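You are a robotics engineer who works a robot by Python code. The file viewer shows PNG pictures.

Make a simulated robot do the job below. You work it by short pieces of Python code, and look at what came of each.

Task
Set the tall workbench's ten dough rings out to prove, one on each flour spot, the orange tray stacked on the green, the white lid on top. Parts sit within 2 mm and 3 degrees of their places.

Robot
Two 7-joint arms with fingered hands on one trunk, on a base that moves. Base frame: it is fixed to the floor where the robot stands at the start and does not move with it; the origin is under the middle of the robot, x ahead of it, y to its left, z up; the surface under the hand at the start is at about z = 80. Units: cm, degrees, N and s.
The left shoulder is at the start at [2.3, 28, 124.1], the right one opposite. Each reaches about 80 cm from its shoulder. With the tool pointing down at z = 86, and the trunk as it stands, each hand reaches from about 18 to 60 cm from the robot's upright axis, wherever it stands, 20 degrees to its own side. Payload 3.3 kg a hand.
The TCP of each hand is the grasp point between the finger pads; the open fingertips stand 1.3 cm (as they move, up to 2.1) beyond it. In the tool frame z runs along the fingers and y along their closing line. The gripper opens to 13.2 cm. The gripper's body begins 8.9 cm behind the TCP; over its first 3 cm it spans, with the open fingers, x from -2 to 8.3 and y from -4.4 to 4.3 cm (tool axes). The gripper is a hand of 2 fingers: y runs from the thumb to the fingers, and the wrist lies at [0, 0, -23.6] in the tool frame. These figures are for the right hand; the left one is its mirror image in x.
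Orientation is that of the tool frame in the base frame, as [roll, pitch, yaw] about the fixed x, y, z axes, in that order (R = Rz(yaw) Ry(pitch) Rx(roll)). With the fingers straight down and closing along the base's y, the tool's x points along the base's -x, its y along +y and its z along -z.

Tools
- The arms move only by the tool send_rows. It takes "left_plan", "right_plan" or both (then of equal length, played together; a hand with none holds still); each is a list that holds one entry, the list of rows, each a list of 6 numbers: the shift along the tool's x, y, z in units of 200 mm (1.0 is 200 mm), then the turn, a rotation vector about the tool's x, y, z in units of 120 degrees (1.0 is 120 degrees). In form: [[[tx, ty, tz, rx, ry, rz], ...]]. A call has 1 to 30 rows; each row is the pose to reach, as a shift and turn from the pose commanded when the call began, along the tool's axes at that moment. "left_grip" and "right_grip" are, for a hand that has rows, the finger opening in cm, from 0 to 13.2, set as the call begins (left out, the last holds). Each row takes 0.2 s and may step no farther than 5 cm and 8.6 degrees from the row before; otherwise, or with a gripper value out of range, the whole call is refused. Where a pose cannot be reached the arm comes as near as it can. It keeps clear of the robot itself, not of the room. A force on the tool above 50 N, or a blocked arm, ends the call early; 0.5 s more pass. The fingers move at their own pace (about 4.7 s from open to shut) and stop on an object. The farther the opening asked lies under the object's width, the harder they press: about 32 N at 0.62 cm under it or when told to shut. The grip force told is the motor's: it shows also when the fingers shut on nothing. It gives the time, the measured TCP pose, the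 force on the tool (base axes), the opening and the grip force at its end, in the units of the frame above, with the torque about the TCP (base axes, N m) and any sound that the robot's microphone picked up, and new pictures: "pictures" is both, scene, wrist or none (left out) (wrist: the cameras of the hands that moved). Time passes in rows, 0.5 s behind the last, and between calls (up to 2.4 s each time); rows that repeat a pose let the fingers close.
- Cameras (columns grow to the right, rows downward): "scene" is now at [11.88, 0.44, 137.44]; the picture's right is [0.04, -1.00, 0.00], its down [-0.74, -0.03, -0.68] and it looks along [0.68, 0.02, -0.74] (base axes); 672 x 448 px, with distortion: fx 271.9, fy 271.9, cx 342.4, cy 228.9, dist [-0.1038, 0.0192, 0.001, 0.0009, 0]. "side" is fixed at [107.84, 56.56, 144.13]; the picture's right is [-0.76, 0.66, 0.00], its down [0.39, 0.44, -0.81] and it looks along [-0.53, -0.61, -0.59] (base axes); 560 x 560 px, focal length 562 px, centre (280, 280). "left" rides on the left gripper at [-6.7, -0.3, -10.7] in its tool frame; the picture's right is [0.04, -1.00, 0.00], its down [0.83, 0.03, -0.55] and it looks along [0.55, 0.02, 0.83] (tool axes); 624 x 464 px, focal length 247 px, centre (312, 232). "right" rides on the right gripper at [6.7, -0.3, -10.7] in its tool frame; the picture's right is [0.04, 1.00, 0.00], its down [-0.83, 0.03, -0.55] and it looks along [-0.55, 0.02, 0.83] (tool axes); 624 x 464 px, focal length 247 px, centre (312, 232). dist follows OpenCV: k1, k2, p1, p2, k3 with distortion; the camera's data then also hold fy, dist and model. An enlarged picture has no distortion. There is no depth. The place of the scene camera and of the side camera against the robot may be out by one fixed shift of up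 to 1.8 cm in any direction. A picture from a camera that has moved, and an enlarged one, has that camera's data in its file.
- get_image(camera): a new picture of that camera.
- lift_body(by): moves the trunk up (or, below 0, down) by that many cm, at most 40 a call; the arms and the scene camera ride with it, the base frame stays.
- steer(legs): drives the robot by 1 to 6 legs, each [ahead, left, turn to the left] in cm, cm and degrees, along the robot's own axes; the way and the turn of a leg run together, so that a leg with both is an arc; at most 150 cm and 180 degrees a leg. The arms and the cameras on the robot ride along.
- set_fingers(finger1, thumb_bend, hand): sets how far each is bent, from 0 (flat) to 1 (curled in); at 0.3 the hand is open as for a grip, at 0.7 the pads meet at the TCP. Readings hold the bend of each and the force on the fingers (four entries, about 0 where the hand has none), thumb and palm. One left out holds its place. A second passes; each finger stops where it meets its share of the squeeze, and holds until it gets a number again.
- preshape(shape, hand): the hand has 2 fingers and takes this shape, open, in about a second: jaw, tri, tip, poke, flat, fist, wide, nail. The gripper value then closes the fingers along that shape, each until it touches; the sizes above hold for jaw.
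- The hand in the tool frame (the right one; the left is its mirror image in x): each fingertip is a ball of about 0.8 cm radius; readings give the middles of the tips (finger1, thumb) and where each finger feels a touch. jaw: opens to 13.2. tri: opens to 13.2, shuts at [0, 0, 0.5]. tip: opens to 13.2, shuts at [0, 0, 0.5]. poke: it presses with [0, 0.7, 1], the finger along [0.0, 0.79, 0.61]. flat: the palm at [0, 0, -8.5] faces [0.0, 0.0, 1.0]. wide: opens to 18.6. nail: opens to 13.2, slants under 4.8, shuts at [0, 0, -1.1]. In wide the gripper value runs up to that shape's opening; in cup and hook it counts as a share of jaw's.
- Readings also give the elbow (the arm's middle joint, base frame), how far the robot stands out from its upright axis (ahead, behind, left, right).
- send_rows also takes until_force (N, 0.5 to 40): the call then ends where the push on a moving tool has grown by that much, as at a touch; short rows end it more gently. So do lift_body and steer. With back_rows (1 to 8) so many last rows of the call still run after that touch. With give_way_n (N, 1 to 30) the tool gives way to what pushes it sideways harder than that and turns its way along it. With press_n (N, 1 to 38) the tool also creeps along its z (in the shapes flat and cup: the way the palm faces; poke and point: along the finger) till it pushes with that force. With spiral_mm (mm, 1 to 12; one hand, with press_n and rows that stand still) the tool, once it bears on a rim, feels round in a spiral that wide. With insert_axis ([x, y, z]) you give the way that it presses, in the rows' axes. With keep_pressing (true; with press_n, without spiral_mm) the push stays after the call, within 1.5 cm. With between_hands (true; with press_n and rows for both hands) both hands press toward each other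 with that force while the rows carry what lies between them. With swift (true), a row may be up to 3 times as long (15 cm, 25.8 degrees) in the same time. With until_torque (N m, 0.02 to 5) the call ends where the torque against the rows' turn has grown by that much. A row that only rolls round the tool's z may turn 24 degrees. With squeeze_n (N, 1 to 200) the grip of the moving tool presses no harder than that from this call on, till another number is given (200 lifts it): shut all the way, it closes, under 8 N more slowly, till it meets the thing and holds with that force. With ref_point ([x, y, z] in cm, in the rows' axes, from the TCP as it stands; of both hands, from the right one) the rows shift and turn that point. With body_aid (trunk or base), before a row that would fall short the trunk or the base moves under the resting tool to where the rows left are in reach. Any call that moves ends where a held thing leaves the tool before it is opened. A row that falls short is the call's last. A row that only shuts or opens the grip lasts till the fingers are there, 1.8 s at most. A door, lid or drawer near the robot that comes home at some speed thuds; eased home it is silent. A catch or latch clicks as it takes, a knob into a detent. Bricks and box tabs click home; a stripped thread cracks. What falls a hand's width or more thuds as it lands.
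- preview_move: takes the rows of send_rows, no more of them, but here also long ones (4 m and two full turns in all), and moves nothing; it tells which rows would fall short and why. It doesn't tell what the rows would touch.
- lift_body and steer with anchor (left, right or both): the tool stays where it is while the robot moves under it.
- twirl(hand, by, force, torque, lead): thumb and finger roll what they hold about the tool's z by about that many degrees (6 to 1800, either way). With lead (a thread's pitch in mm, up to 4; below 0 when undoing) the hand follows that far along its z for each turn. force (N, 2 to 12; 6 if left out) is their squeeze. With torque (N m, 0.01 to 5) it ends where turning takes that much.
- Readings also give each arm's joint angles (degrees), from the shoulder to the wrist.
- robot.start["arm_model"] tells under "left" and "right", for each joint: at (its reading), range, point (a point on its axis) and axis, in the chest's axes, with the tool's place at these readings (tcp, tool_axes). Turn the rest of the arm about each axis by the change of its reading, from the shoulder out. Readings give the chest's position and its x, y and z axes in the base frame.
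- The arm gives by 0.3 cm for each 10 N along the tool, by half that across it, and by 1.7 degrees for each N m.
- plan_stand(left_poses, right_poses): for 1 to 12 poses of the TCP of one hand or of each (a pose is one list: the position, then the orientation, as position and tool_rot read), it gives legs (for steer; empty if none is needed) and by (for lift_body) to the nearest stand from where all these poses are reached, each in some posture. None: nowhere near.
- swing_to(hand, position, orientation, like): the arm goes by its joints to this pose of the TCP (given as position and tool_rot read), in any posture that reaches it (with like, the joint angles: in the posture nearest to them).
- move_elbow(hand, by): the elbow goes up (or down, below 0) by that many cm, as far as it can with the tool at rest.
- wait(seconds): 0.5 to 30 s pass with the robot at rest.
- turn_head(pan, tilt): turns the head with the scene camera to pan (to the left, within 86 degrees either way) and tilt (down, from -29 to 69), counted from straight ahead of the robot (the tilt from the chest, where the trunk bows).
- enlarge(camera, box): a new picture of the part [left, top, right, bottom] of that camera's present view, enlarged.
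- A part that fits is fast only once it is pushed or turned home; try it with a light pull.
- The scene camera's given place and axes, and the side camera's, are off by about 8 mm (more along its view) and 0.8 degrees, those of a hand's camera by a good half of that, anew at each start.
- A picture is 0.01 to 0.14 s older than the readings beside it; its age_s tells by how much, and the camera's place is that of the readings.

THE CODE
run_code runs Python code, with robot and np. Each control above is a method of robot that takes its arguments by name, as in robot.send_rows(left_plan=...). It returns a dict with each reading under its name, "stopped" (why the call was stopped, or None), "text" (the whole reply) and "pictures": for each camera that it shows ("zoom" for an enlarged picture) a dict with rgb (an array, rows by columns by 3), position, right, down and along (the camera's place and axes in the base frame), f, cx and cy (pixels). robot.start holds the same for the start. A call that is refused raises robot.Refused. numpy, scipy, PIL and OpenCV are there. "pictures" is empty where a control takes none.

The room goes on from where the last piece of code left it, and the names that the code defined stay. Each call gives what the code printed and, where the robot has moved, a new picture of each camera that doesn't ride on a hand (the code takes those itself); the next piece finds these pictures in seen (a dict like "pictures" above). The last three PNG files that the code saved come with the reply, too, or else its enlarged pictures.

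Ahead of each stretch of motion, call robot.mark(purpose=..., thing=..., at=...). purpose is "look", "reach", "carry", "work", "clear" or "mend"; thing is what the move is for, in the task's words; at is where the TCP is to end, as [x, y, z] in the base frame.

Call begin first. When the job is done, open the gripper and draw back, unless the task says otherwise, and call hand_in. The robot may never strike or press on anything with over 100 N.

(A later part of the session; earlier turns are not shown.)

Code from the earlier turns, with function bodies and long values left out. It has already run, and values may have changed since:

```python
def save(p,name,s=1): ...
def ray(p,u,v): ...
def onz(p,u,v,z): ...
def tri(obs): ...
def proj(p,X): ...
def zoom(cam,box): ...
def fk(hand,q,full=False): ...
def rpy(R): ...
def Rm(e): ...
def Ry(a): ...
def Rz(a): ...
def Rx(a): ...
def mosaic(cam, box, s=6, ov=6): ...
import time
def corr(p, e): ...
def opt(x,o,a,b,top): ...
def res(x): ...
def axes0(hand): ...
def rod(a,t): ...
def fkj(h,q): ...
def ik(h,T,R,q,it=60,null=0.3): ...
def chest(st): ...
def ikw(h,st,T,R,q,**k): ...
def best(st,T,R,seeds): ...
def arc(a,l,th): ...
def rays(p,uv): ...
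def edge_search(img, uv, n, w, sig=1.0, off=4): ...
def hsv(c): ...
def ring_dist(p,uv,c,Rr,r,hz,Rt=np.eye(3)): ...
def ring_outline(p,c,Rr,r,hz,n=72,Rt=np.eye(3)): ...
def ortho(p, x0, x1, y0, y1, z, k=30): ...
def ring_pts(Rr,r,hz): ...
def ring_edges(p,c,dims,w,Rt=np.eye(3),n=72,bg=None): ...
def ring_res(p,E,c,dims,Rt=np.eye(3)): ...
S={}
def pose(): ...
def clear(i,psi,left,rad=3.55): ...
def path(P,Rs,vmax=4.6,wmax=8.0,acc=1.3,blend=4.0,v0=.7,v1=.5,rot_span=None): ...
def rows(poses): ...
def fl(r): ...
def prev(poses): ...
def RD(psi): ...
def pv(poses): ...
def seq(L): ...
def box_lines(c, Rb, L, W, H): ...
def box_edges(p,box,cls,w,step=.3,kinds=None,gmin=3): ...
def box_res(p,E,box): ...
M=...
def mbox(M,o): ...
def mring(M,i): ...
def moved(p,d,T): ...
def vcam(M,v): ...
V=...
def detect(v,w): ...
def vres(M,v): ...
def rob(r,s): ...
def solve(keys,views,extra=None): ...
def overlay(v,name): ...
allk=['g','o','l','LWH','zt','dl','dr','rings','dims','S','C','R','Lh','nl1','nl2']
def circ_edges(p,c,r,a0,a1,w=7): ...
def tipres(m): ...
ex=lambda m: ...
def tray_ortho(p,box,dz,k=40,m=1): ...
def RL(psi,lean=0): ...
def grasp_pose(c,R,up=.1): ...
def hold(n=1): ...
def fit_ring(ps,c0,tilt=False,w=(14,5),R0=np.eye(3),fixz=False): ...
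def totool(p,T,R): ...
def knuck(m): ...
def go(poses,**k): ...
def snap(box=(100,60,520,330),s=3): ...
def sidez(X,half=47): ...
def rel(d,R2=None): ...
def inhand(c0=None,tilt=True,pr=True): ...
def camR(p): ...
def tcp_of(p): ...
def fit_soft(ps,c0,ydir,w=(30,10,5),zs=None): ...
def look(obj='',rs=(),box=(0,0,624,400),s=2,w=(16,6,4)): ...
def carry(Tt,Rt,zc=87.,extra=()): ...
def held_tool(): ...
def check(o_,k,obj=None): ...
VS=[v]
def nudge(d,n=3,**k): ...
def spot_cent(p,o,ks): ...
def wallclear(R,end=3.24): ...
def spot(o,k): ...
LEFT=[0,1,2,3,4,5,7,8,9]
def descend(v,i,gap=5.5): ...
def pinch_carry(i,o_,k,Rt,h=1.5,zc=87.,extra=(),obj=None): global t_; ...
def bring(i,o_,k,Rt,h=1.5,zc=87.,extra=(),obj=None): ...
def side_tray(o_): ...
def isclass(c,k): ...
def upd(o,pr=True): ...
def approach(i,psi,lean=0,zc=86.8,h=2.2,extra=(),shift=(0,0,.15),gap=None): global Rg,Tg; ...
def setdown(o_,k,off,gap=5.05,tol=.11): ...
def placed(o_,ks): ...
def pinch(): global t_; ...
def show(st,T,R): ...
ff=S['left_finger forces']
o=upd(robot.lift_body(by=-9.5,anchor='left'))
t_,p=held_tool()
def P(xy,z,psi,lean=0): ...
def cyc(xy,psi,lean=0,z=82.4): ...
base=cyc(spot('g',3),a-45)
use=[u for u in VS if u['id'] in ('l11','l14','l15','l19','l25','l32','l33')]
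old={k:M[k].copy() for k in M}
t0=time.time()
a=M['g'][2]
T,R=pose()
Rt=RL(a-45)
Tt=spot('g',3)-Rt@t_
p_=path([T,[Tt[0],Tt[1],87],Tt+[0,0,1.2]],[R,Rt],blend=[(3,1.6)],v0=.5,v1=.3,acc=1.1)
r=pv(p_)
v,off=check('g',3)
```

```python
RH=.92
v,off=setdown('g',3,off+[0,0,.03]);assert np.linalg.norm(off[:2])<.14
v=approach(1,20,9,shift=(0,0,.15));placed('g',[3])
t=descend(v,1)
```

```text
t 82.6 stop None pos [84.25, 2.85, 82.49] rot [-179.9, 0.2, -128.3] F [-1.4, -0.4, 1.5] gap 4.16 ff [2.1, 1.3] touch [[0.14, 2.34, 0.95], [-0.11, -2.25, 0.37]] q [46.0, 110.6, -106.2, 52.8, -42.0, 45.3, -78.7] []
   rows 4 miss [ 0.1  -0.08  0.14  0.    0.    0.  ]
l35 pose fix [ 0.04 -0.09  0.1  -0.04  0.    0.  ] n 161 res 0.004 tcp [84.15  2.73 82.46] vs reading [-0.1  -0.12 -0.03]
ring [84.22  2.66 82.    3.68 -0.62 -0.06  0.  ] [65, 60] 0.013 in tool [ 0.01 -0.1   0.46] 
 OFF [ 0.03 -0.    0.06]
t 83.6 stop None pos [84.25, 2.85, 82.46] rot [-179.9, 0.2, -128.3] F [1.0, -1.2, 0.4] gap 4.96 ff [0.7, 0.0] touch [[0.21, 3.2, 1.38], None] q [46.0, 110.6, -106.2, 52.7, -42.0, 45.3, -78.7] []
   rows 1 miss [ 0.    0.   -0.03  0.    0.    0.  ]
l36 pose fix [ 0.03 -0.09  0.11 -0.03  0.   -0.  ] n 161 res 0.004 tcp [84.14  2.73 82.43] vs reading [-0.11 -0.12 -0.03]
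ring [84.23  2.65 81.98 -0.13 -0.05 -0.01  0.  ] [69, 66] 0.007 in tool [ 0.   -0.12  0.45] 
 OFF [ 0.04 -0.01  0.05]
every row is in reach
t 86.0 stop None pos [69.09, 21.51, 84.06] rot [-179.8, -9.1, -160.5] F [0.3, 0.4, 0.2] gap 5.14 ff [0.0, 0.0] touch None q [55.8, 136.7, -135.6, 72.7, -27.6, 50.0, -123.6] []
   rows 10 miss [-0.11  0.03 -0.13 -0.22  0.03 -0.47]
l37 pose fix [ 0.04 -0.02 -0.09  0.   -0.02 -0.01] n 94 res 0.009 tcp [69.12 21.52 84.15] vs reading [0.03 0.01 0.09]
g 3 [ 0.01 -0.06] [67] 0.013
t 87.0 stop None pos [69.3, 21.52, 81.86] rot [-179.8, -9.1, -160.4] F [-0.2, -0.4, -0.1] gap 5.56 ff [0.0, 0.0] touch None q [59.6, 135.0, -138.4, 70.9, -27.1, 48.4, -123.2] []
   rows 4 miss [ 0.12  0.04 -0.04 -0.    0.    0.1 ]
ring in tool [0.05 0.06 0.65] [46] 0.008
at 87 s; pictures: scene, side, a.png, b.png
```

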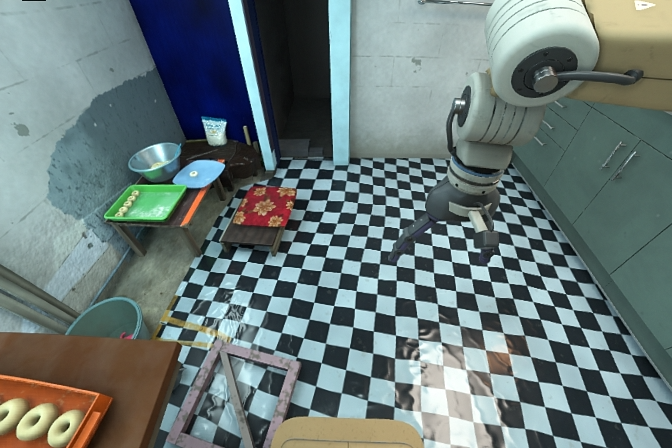

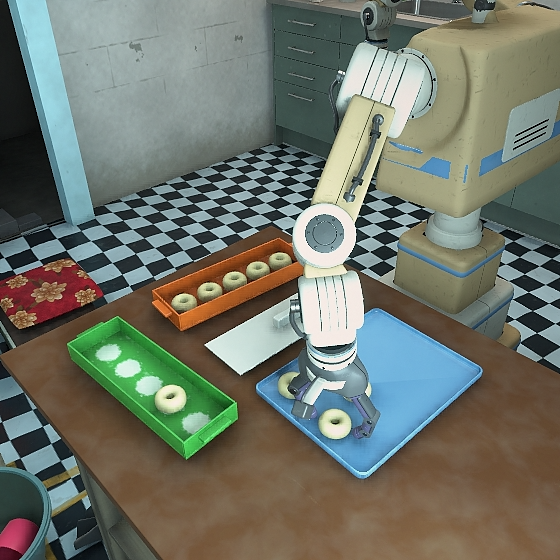

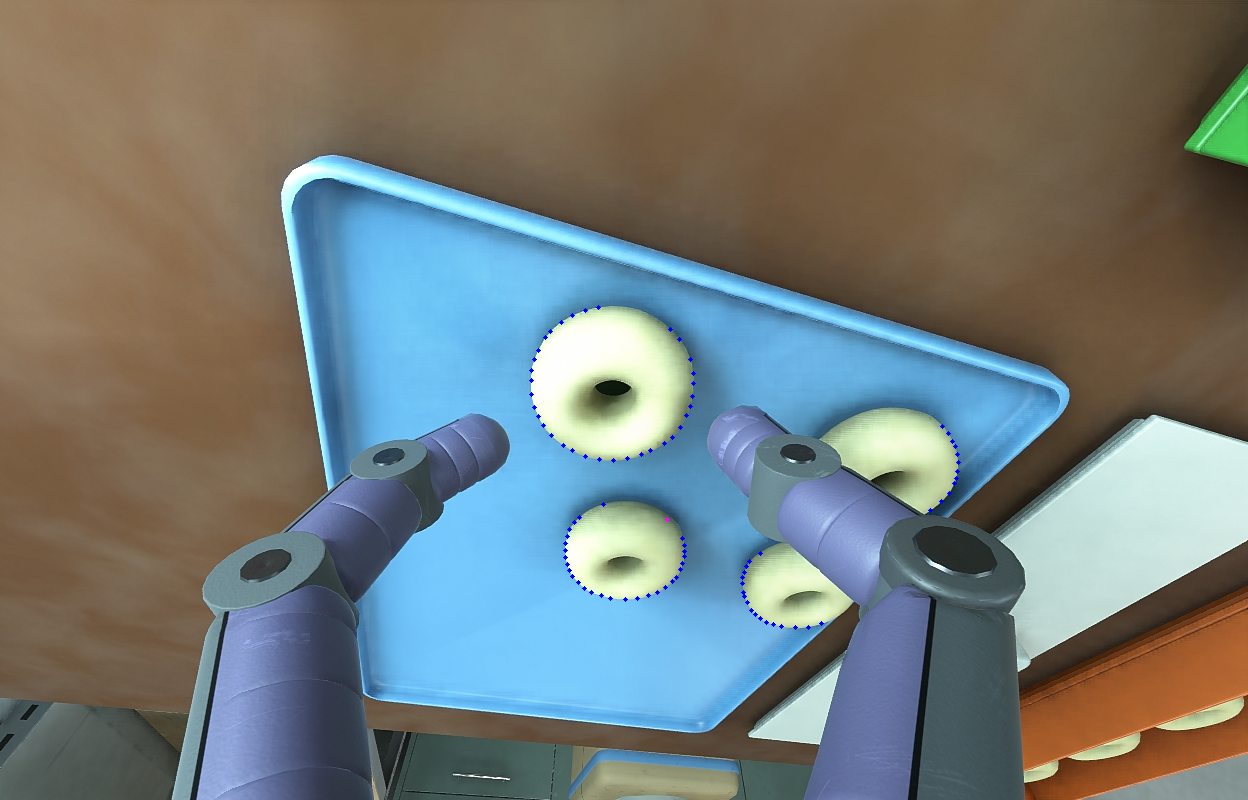

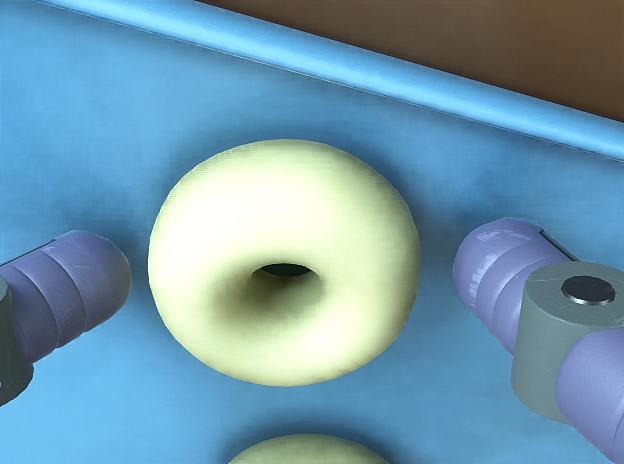

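```python
RH=.97
def pinch():
    global t_
    go(hold(1),left_grip=4.05,squeeze_n=2);t_,p=held_tool()
    ff=S['left_finger forces'];assert min(ff[0],ff[4])>.5 and abs(t_[0])<.45
pinch()
v,off=bring(1,'g',0,RL(a-39,9)@Rx(1))
```

```text
t 88.1 stop None pos [69.28, 21.54, 81.85] rot [-179.9, -9.1, -160.4] F [0.3, 0.3, 0.2] gap 4.38 ff [1.3, 1.2] touch [[-0.09, 2.31, 0.42], [0.06, -2.34, 0.47]] q [59.6, 135.0, -138.4, 71.0, -27.1, 48.3, -123.2] []
   rows 1 miss [-0.02  0.02 -0.01  0.09  0.03 -0.02]
held [-0.06 -0.03  0.5 ] [ 0.22  0.26 -0.03  0.  ] [44] 0.004
every row is in reach
t 92.0 stop None pos [86.15, -13.56, 84.14] rot [-179.0, -9.0, -122.1] F [-0.1, 0.4, -0.1] gap 4.37 ff [1.0, 1.0] touch [[-0.07, 2.2, 0.46], [0.09, -2.37, 0.38]] q [-19.3, 101.1, -47.8, 36.2, -27.1, 65.1, -49.5] []
   rows 14 miss [ 0.13  0.05  0.15 -0.    0.    0.43]
l38 pose fix [-0.04 -0.04 -0.06 -0.01  0.    0.01] n 95 res 0.004 tcp [ 86.06 -13.63  84.11] vs reading [-0.09 -0.07 -0.03]
ring [ 86.09 -13.73  83.59  -2.24  -0.92  -0.06   0.  ] [58, 65] 0.014 in tool [-0.02 -0.07  0.52] 
 OFF [ 0.05 -0.08  1.61]
at 92 s; pictures: scene, side, a.png, b.png
```

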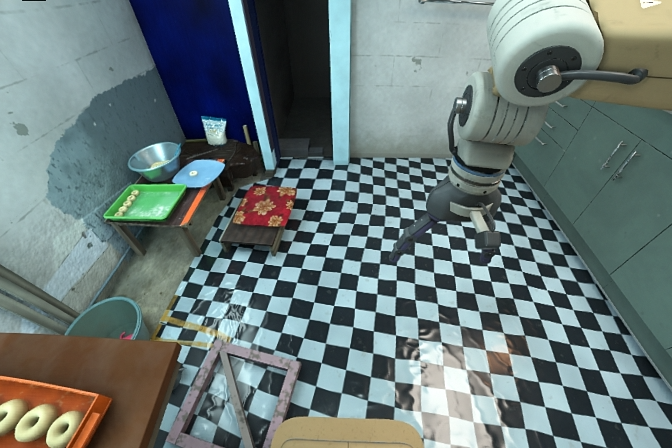

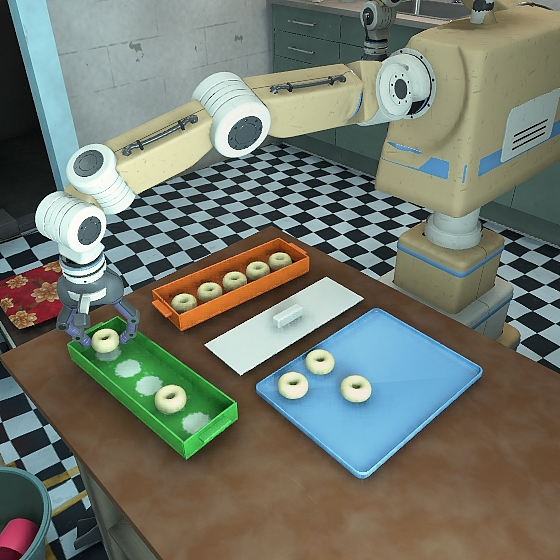

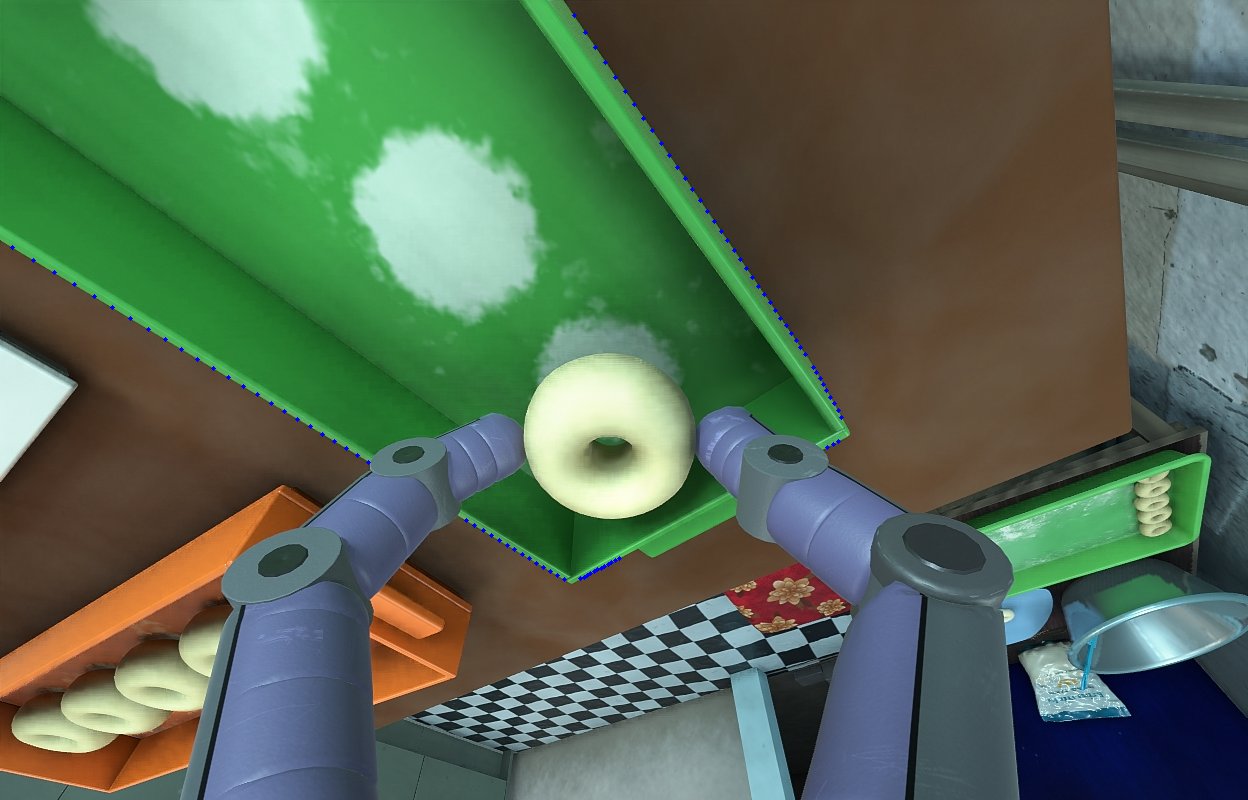

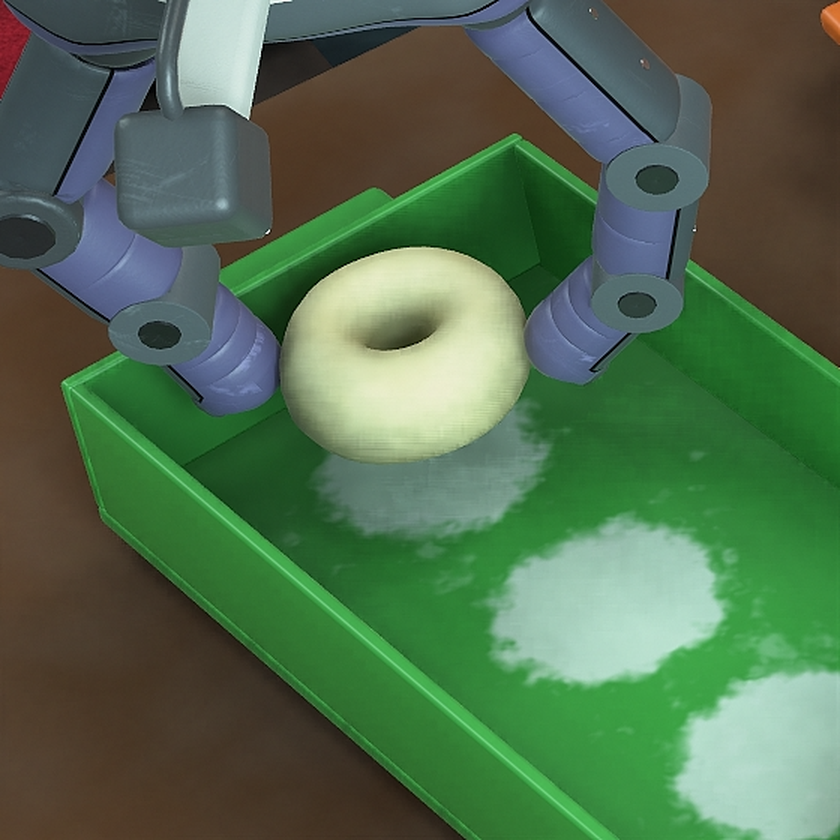

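```python
v,off=setdown('g',0,off-[0.01,.03,.04],5.0,tol=.1)
```

```text
t 93.1 stop None pos [86.0, -13.38, 82.51] rot [-179.0, -9.1, -122.2] F [-0.3, 0.3, -0.1] gap 4.37 ff [1.0, 0.8] touch [[-0.13, 2.2, 0.46], [0.15, -2.29, 0.38]] q [-22.8, 99.4, -45.7, 35.8, -23.5, 64.4, -47.1] []
   rows 4 miss [-0.11  0.07 -0.09 -0.08  0.05 -0.1 ]
l39 pose fix [-0.17  0.03  0.    0.01  0.01 -0.03] n 90 res 0.003 tcp [ 86.02 -13.53  82.58] vs reading [ 0.02 -0.15  0.07]
ring [ 86.05 -13.6   82.09  -2.42  -1.2   -0.07   0.  ] [60, 61] 0.01 in tool [-0.03 -0.06  0.49] 
 OFF [0.01 0.04 0.11]
t 94.0 stop None pos [86.01, -13.38, 82.53] rot [-179.0, -9.1, -122.2] F [-0.6, -0.5, 0.2] gap 4.95 ff [0.0, 0.0] touch None q [-22.7, 99.4, -45.7, 35.8, -23.6, 64.3, -47.1] []
   rows 1 miss [0.01 0.   0.02 0.   0.   0.  ]
l40 pose fix [-0.16  0.03 -0.    0.01  0.01 -0.03] n 90 res 0.003 tcp [ 86.04 -13.53  82.6 ] vs reading [ 0.03 -0.15  0.07]
ring [ 86.08 -13.66  82.    -0.1   -0.31  -0.01   0.  ] [66, 69] 0.01 in tool [-0.01 -0.1   0.61] 
 OFF [ 0.04 -0.02  0.01]
at 94 s; pictures: scene, side, a.png, b.png
```

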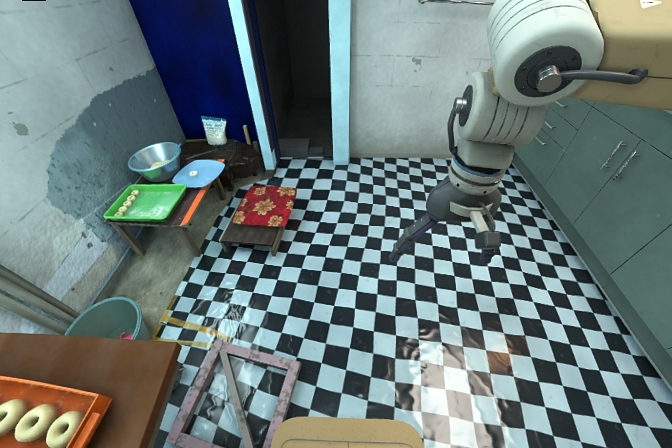

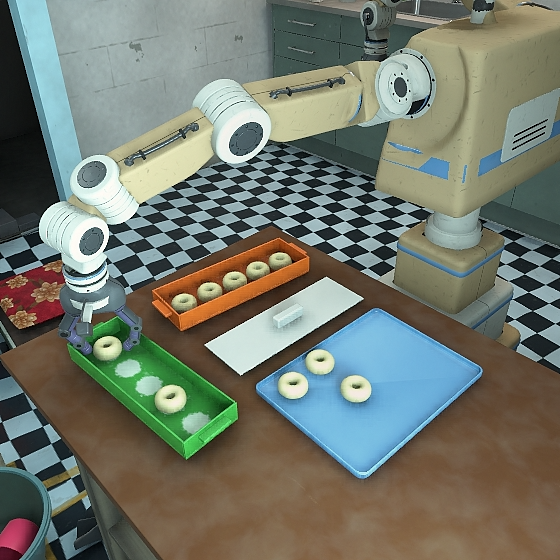

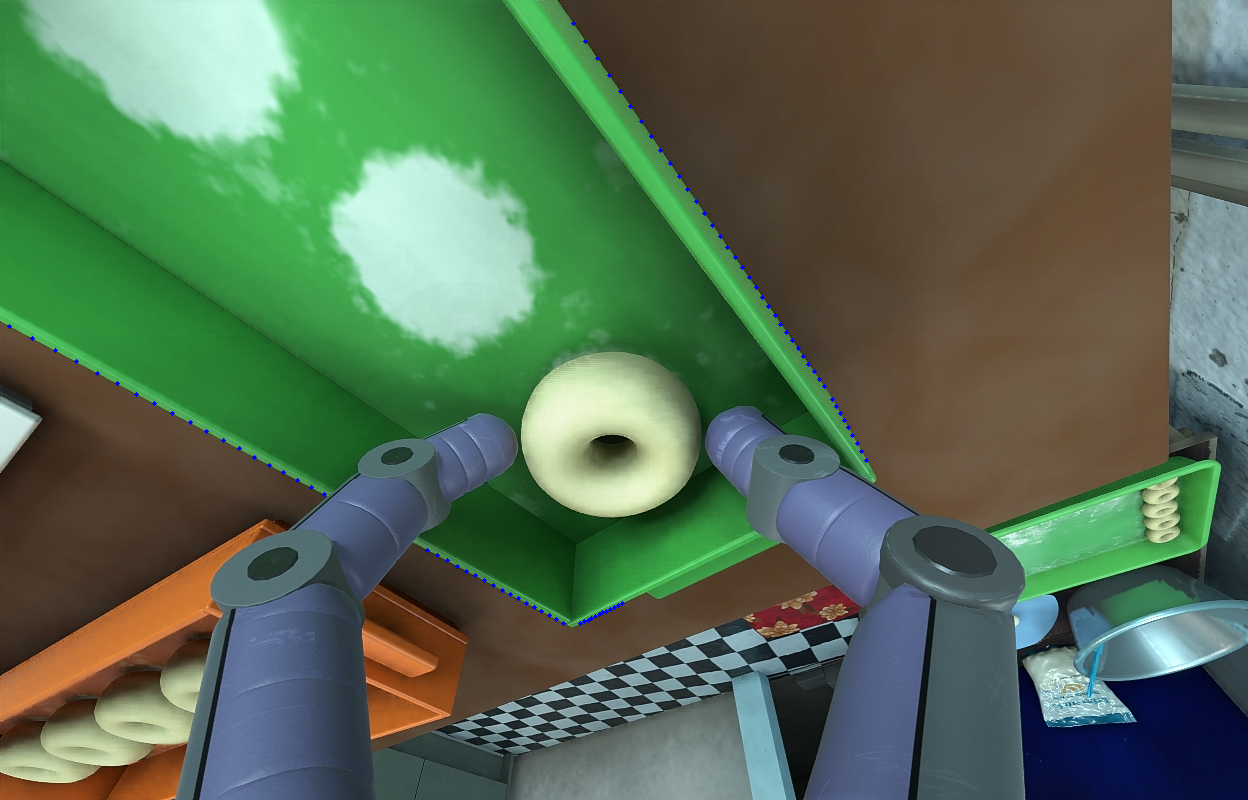

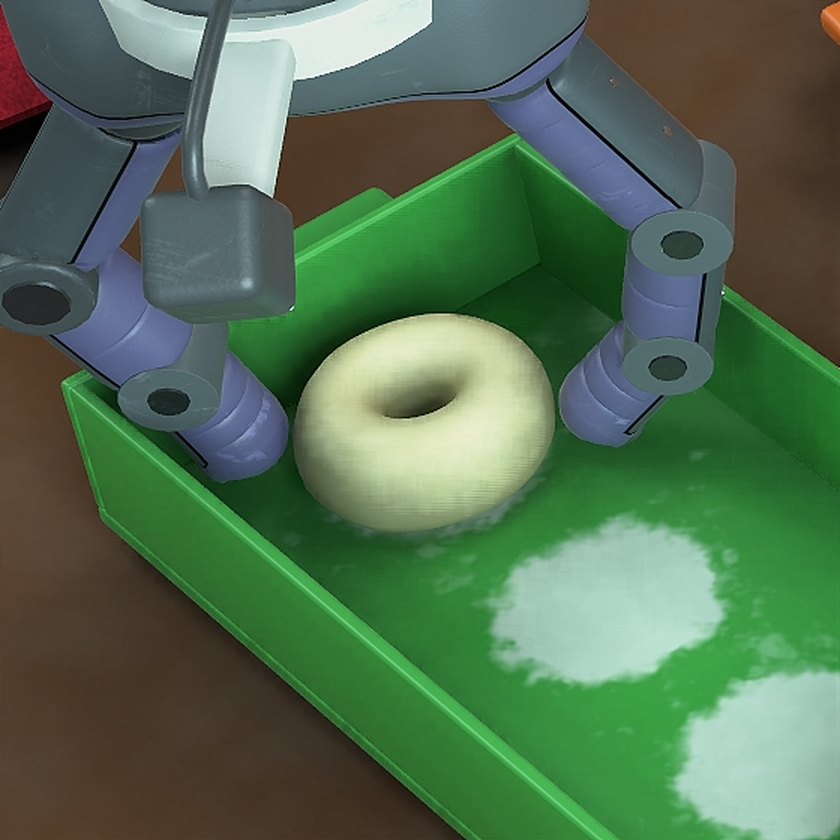

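```python
def okgrip(t): return abs(t[0])<.27 and abs(t[1])<.35 and .35<t[2]<.86
v=approach(3,57,0,shift=(0,0,.2));placed('g',[0])
t=descend(v,3);assert okgrip(t)
pinch()
v,off=bring(3,'g',1,RL(a-45),h=1.2);assert np.linalg.norm(off[:2])<.6
v,off=setdown('g',1,off,tol=.1)
```

```text
every row is in reach
t 98.1 stop None pos [62.21, 18.78, 84.4] rot [179.9, 0.0, -123.3] F [-0.8, -0.5, -1.0] gap 5.04 ff [0.1, 0.0] touch None q [35.9, 143.1, -141.3, 108.7, 2.8, 23.2, -72.0] []
   rows 14 miss [ 0.23 -0.01  0.15  0.05  0.08 -0.3 ]
l41 pose fix [ 0.07 -0.01 -0.05  0.02 -0.01  0.  ] n 85 res 0.009 tcp [62.18 18.64 84.36] vs reading [-0.03 -0.14 -0.04]
g 0 [ 0.02 -0.03] [72] 0.011
t 99.2 stop None pos [61.9, 18.92, 82.05] rot [-180.0, -0.1, -123.3] F [0.2, 0.0, 0.5] gap 5.5 ff [0.1, 0.0] touch None q [40.0, 140.9, -143.9, 107.8, 2.7, 20.3, -72.4] []
   rows 4 miss [-0.11 -0.01 -0.03 -0.14 -0.03  0.  ]
ring in tool [-0.1  -0.06  0.71] [49] 0.006
t 100.0 stop None pos [61.9, 18.95, 82.07] rot [179.9, 0.0, -123.3] F [0.1, 0.6, 0.5] gap 4.27 ff [1.1, 1.1] touch [[-0.05, 2.28, 0.47], [0.11, -2.2, 0.48]] q [40.0, 140.9, -143.9, 107.8, 2.7, 20.3, -72.4] []
   rows 1 miss [ 0.    0.03  0.02  0.14  0.03 -0.  ]
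held [-0.16  0.    0.58] [-0.78 -1.76 -0.02 -0.  ] [48] 0.005
every row is in reach
t 103.6 stop None pos [85.47, -8.32, 83.69] rot [180.0, 0.1, -128.5] F [-0.5, -1.2, -0.7] gap 4.22 ff [0.9, 0.9] touch [[-0.09, 2.09, 0.48], [0.1, -2.1, 0.37]] q [-6.9, 109.9, -73.5, 56.7, -10.0, 52.5, -42.1] []
   rows 13 miss [ 0.14  0.01 -0.07  0.08 -0.06  0.03]
l42 pose fix [-0.11  0.02 -0.06  0.05  0.02  0.04] n 133 res 0.003 tcp [85.36 -8.43 83.81] vs reading [-0.11 -0.11  0.12]
ring [85.43 -8.37 83.17 -2.97 -0.11 -0.06  0.  ] [55, 50] 0.011 in tool [-0.1  -0.01  0.64] 
 OFF [ 0.01 -0.16  1.19]
t 104.7 stop None pos [85.28, -8.1, 82.49] rot [179.9, 0.2, -128.5] F [0.8, -0.4, 0.3] gap 4.22 ff [1.0, 0.9] touch [[-0.14, 2.06, 0.52], [0.11, -2.09, 0.37]] q [-7.7, 108.3, -73.0, 55.9, -9.9, 51.6, -42.2] []
   rows 4 miss [-0.18  0.06 -0.04  0.14  0.02  0.  ]
l43 pose fix [-0.09  0.03  0.04 -0.    0.01 -0.05] n 126 res 0.002 tcp [85.32 -8.32 82.6 ] vs reading [ 0.04 -0.22  0.11]
ring [85.38 -8.24 82.   -3.07 -1.26 -0.06  0.  ] [64, 53] 0.011 in tool [-0.1  -0.01  0.61] 
 OFF [-0.04 -0.03  0.01]
t 105.8 stop None pos [85.28, -8.12, 82.5] rot [179.9, 0.1, -128.5] F [-0.3, -0.7, -0.5] gap 5.04 ff [0.1, 0.0] touch None q [-7.6, 108.3, -73.0, 56.0, -9.9, 51.6, -42.2] []
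   rows 1 miss [ 0.   -0.02  0.01 -0.08  0.06 -0.  ]
l44 pose fix [-0.09  0.03  0.05 -0.    0.01 -0.05] n 125 res 0.002 tcp [85.31 -8.33 82.62] vs reading [ 0.03 -0.21  0.12]
ring [85.39 -8.29 81.98 -1.41 -0.58 -0.01  0.  ] [67, 61] 0.008 in tool [-0.08 -0.03  0.64] 
 OFF [-0.04 -0.08 -0.01]
at 106 s; pictures: scene, side, a.png, b.png
```

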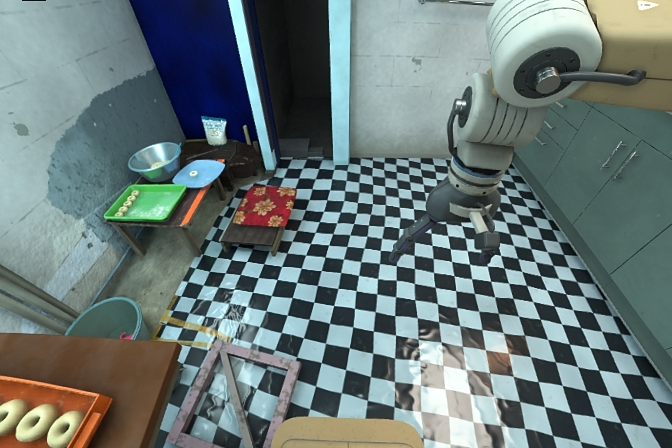

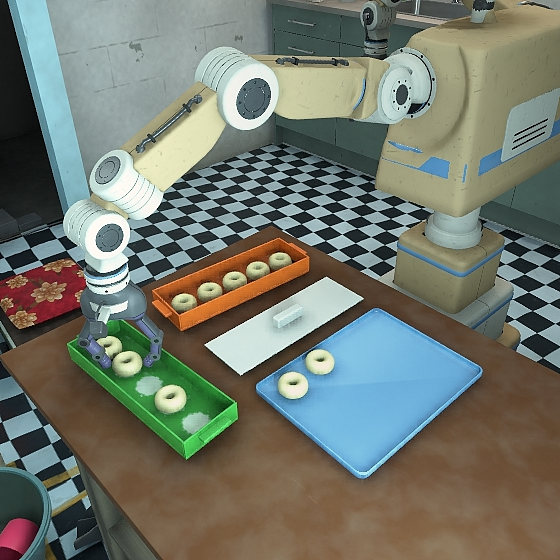

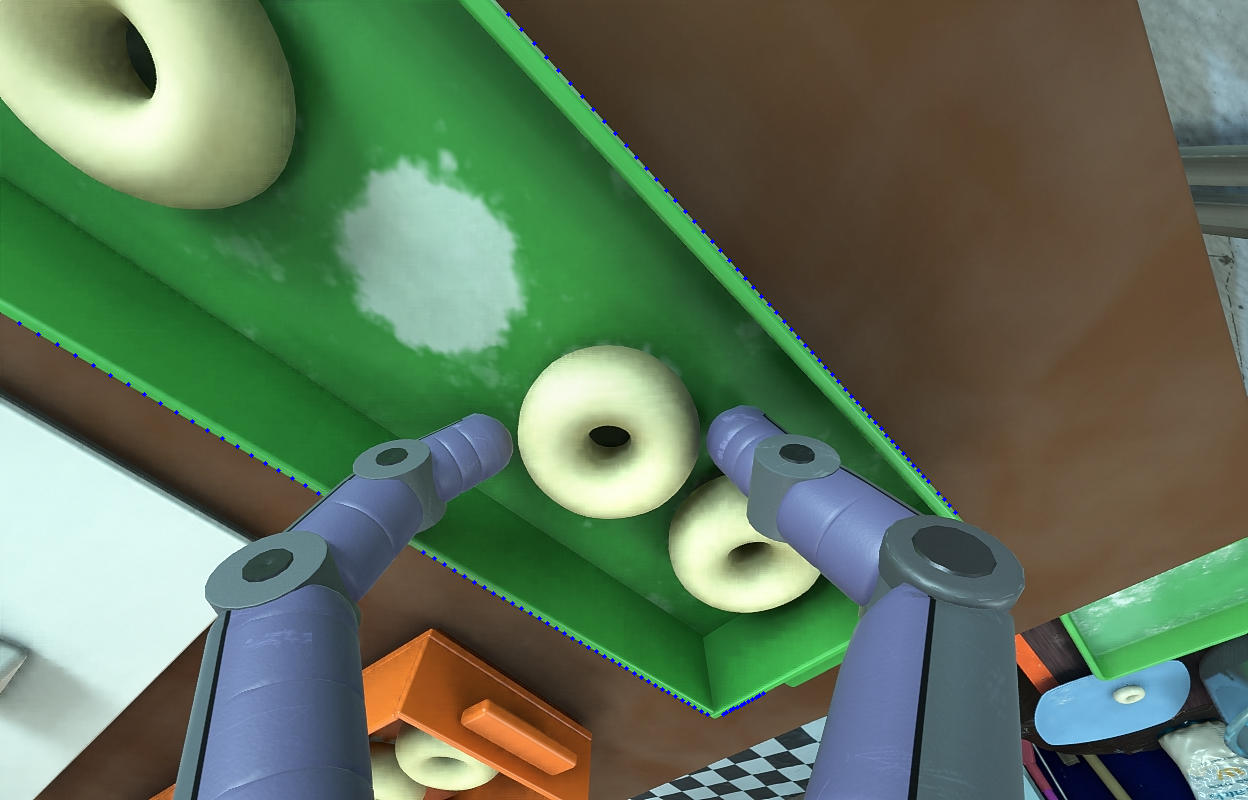

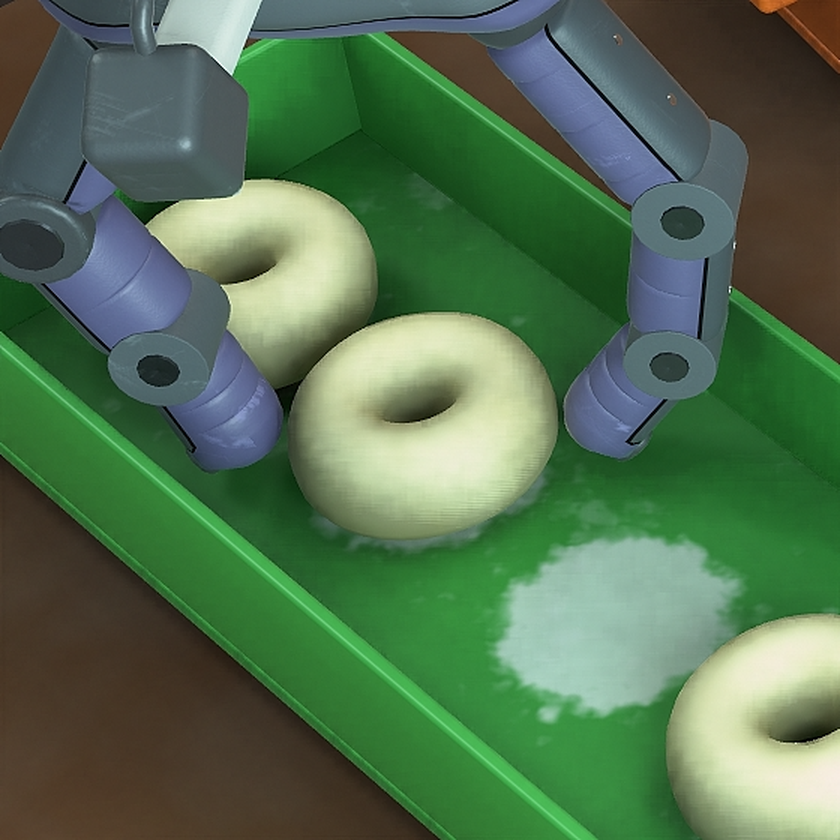

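```python
v=approach(2,68,0,shift=(0,0,.2));placed('g',[0,1])
t=descend(v,2);assert okgrip(t)
pinch()
v,off=bring(2,'g',2,RL(a-45),h=1.2);assert np.linalg.norm(off[:2])<.6
v,off=setdown('g',2,off-[0,.02,0],tol=.1)
```

```text
every row is in reach
t 108.7 stop None pos [62.14, 10.98, 84.37] rot [179.8, 0.0, -112.1] F [-1.1, -0.5, 0.2] gap 5.12 ff [0.1, 0.0] touch None q [18.4, 136.9, -129.8, 120.0, 12.6, 15.6, -48.3] []
   rows 12 miss [ 0.15 -0.1   0.12  0.08  0.19 -0.1 ]
l45 pose fix [-0.03 -0.08 -0.02 -0.02  0.04  0.04] n 70 res 0.011 tcp [62.12 10.94 84.4 ] vs reading [-0.02 -0.04  0.03]
g 0 [ 0.03 -0.03] [64] 0.01
g 1 [-0.03 -0.06] [59] 0.012
t 110.6 stop None pos [62.07, 11.26, 81.98] rot [179.8, 0.0, -112.1] F [0.7, -0.4, 0.0] gap 5.63 ff [0.1, 0.1] touch None q [21.8, 132.9, -132.1, 118.7, 12.8, 12.2, -48.4] []
   rows 4 miss [ 0.06  0.13 -0.04  0.    0.    0.  ]
ring in tool [ 0.01 -0.02  0.66] [49] 0.004
t 111.9 stop None pos [62.07, 11.26, 81.97] rot [179.8, 0.0, -112.1] F [0.0, -1.6, 0.5] gap 4.2 ff [1.2, 1.4] touch [[0.04, 2.18, 0.55], [0.07, -2.2, 0.46]] q [21.8, 132.9, -132.2, 118.7, 12.8, 12.2, -48.4] []
   rows 1 miss [ 0.    0.   -0.01  0.    0.    0.  ]
held [-0.06 -0.04  0.54] [ 0.11 -0.24 -0.03 -0.  ] [49] 0.007
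every row is in reach
t 114.5 stop None pos [84.61, -2.91, 83.68] rot [-179.7, -0.1, -128.1] F [0.2, 0.4, 0.6] gap 4.04 ff [0.7, 0.8] touch [[-0.07, 2.07, 0.52], [-0.03, -2.2, 0.54]] q [4.0, 112.0, -93.9, 61.6, 3.8, 50.1, -37.8] []
   rows 11 miss [-0.13 -0.11 -0.05 -0.26 -0.17  0.43]
l46 pose fix [-0.05 -0.02  0.04 -0.04  0.01  0.01] n 163 res 0.001 tcp [84.59 -3.01 83.75] vs reading [-0.02 -0.1   0.07]
ring [84.65 -2.97 83.18 -0.07  0.26 -0.06  0.  ] [57, 53] 0.009 in tool [-0.08 -0.01  0.57] 
 OFF [-0.16 -0.19  1.19]
t 115.8 stop None pos [84.97, -2.65, 82.7] rot [-179.7, -0.1, -128.1] F [-0.4, 0.0, -1.2] gap 4.02 ff [0.8, 0.8] touch [[-0.04, 2.26, 0.6], [0.0, -2.04, 0.5]] q [5.0, 109.8, -95.1, 59.5, 4.1, 49.9, -37.9] []
   rows 4 miss [0.2  0.05 0.18 0.   0.   0.  ]
l47 pose fix [-0.   -0.   -0.07 -0.04 -0.01 -0.06] n 153 res 0.002 tcp [84.84 -2.73 82.68] vs reading [-0.13 -0.08 -0.02]
ring [84.91 -2.68 82.1   0.73  0.49 -0.05  0.  ] [60, 58] 0.008 in tool [-0.08 -0.02  0.58] 
 OFF [0.1  0.09 0.12]
t 116.2 stop None pos [84.85, -2.75, 82.63] rot [-179.7, -0.1, -128.1] F [-0.5, 0.7, 0.0] gap 4.02 ff [1.0, 0.7] touch [[0.07, 2.2, 0.46], [0.02, -2.11, 0.43]] q [4.7, 109.9, -94.7, 59.9, 3.9, 49.6, -37.9] []
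   rows 1 miss [-0.06 -0.05  0.01  0.    0.    0.  ]
l48 pose fix [-0.    0.01 -0.14 -0.01 -0.   -0.02] n 156 res 0.002 tcp [84.77 -2.85 82.58] vs reading [-0.08 -0.1  -0.05]
ring [84.8  -2.81 81.99  0.18 -0.23 -0.05  0.  ] [60, 56] 0.01 in tool [-0.06  0.01  0.59] 
 OFF [-0.01 -0.04  0.01]
t 117.2 stop None pos [84.85, -2.76, 82.61] rot [-179.7, -0.1, -128.1] F [-0.8, -0.7, -0.7] gap 5.04 ff [0.0, 0.0] touch None q [4.7, 109.9, -94.7, 59.9, 4.0, 49.6, -37.9] []
   rows 1 miss [ 0.   -0.01 -0.02  0.    0.    0.  ]
l49 pose fix [-0.    0.01 -0.13 -0.   -0.   -0.02] n 151 res 0.002 tcp [84.77 -2.87 82.56] vs reading [-0.08 -0.11 -0.05]
ring [84.83 -2.84 81.99  0.4   0.08 -0.01  0.  ] [63, 63] 0.01 in tool [-0.06 -0.02  0.57] 
 OFF [ 0.02 -0.06  0.01]
at 117 s; pictures: scene, side, a.png, b.png
```

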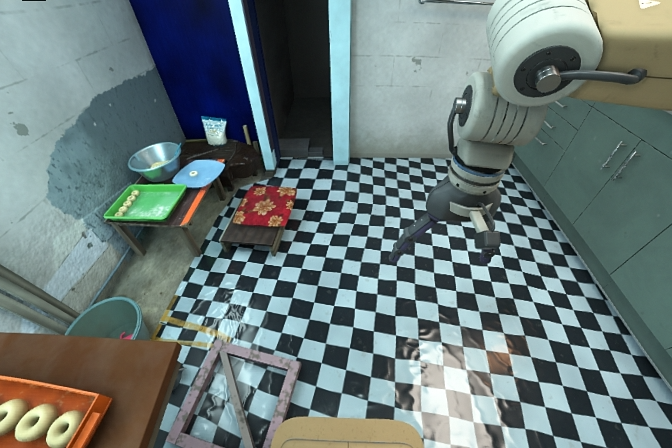

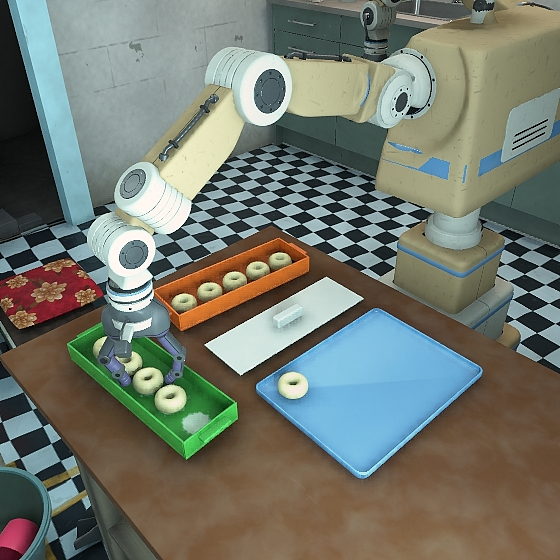

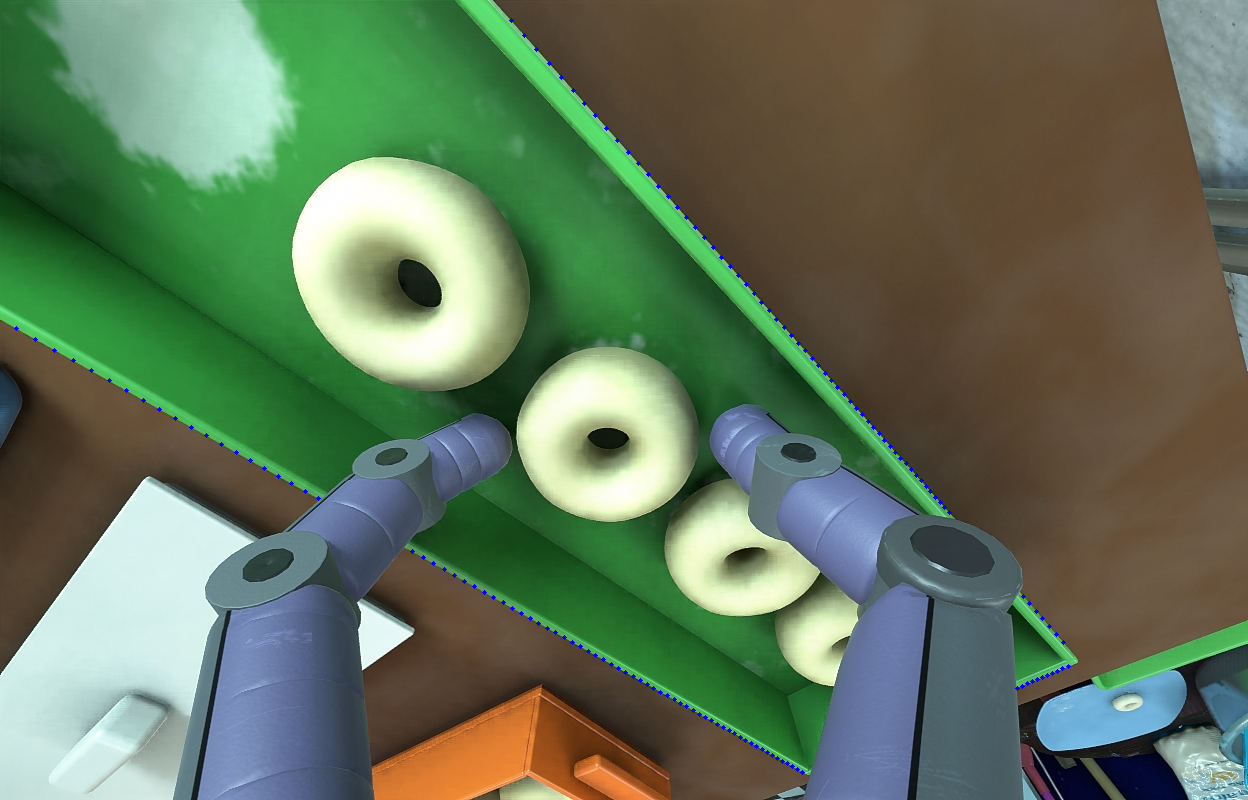

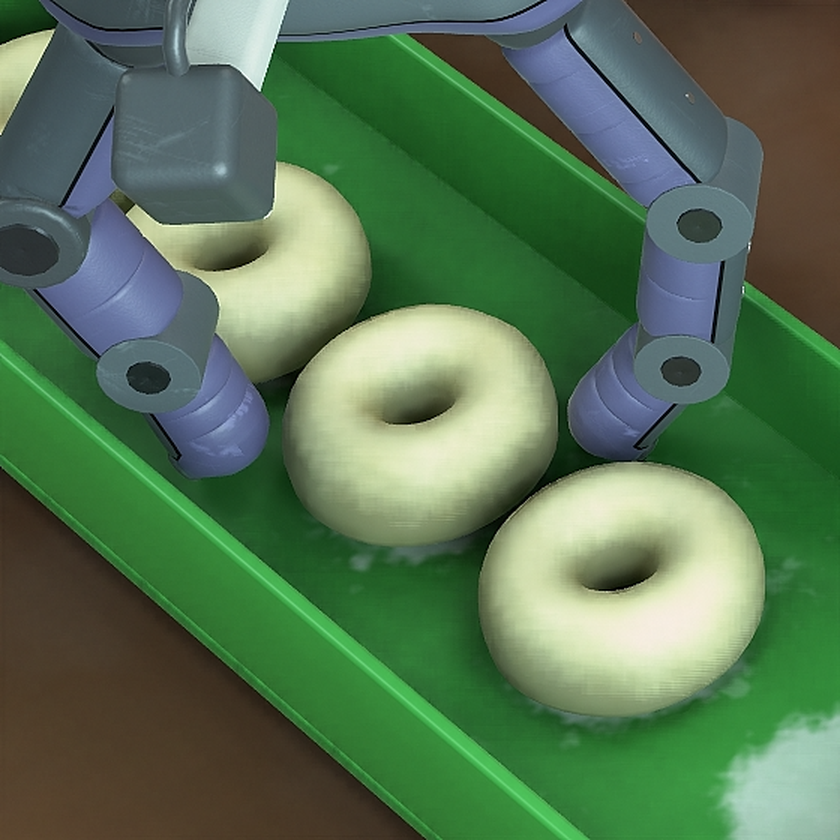

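```python
v=approach(0,132,-10,shift=(0,0,.22));placed('g',[0,1,2,3])
t=descend(v,0);assert okgrip(t)
pinch()
v,off=bring(0,'g',4,RL(a+39.5,-10)@Rx(1),h=1.5)
```

```text
every row is in reach
t 120.7 stop None pos [68.59, 12.14, 84.1] rot [-179.8, 10.0, -48.0] F [0.0, -0.1, -0.1] gap 5.04 ff [0.1, 0.0] touch None q [27.3, 132.3, -115.8, 99.8, -16.4, 30.8, 15.7] []
   rows 15 miss [-0.05  0.19 -0.16  0.13 -0.15 -0.03]
l50 pose fix [ 0.01 -0.05  0.   -0.01 -0.   -0.  ] n 34 res 0.007 tcp [68.58 11.96 84.19] vs reading [-0.01 -0.18  0.09]
g 0 [ 0.02 -0.03] [64] 0.01
g 1 [-0.03 -0.06] [53] 0.014
g 2 [ 0.   -0.07] [61] 0.01
g 3 [ 0.03 -0.01] [65] 0.012
t 121.8 stop None pos [68.69, 12.11, 82.0] rot [-179.8, 10.0, -48.1] F [-0.1, 0.9, -0.1] gap 5.47 ff [0.0, 0.0] touch None q [29.7, 129.1, -118.1, 98.3, -15.7, 28.8, 16.3] []
   rows 4 miss [ 0.04 -0.03  0.03 -0.    0.   -0.1 ]
ring in tool [0.02 0.   0.75] [57] 0.008
t 123.0 stop None pos [68.7, 12.1, 82.02] rot [-179.8, 10.0, -48.1] F [-0.2, -0.6, 0.5] gap 4.31 ff [1.6, 1.7] touch [[-0.1, 2.31, 0.43], [0.14, -2.21, 0.39]] q [29.7, 129.1, -118.0, 98.3, -15.7, 28.8, 16.3] []
   rows 1 miss [ 0.01 -0.01  0.02  0.    0.    0.  ]
held [-0.06  0.04  0.63] [-2.58 -2.1  -0.03 -0.  ] [54] 0.006
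every row is in reach
t 125.2 stop None pos [83.81, 7.9, 83.99] rot [-179.3, 10.1, -44.3] F [0.1, -0.7, -0.2] gap 4.25 ff [1.2, 1.1] touch [[-0.12, 2.17, 0.5], [0.16, -2.13, 0.39]] q [28.4, 105.2, -117.0, 43.8, -18.8, 64.1, 21.1] []
   rows 9 miss [ 0.09 -0.1  -0.1  -0.14  0.28 -0.22]
l51 pose fix [-0.02 -0.23  0.1  -0.09 -0.02 -0.1 ] n 110 res 0.005 tcp [83.67  7.74 84.06] vs reading [-0.14 -0.16  0.07]
ring [83.58  7.82 83.38 -2.17 -0.27 -0.06 -0.  ] [65, 40] 0.01 in tool [0.01 0.02 0.69] 
 OFF [ 0.01 -0.28  1.39]
at 125 s; pictures: scene, side, a.png, b.png
```

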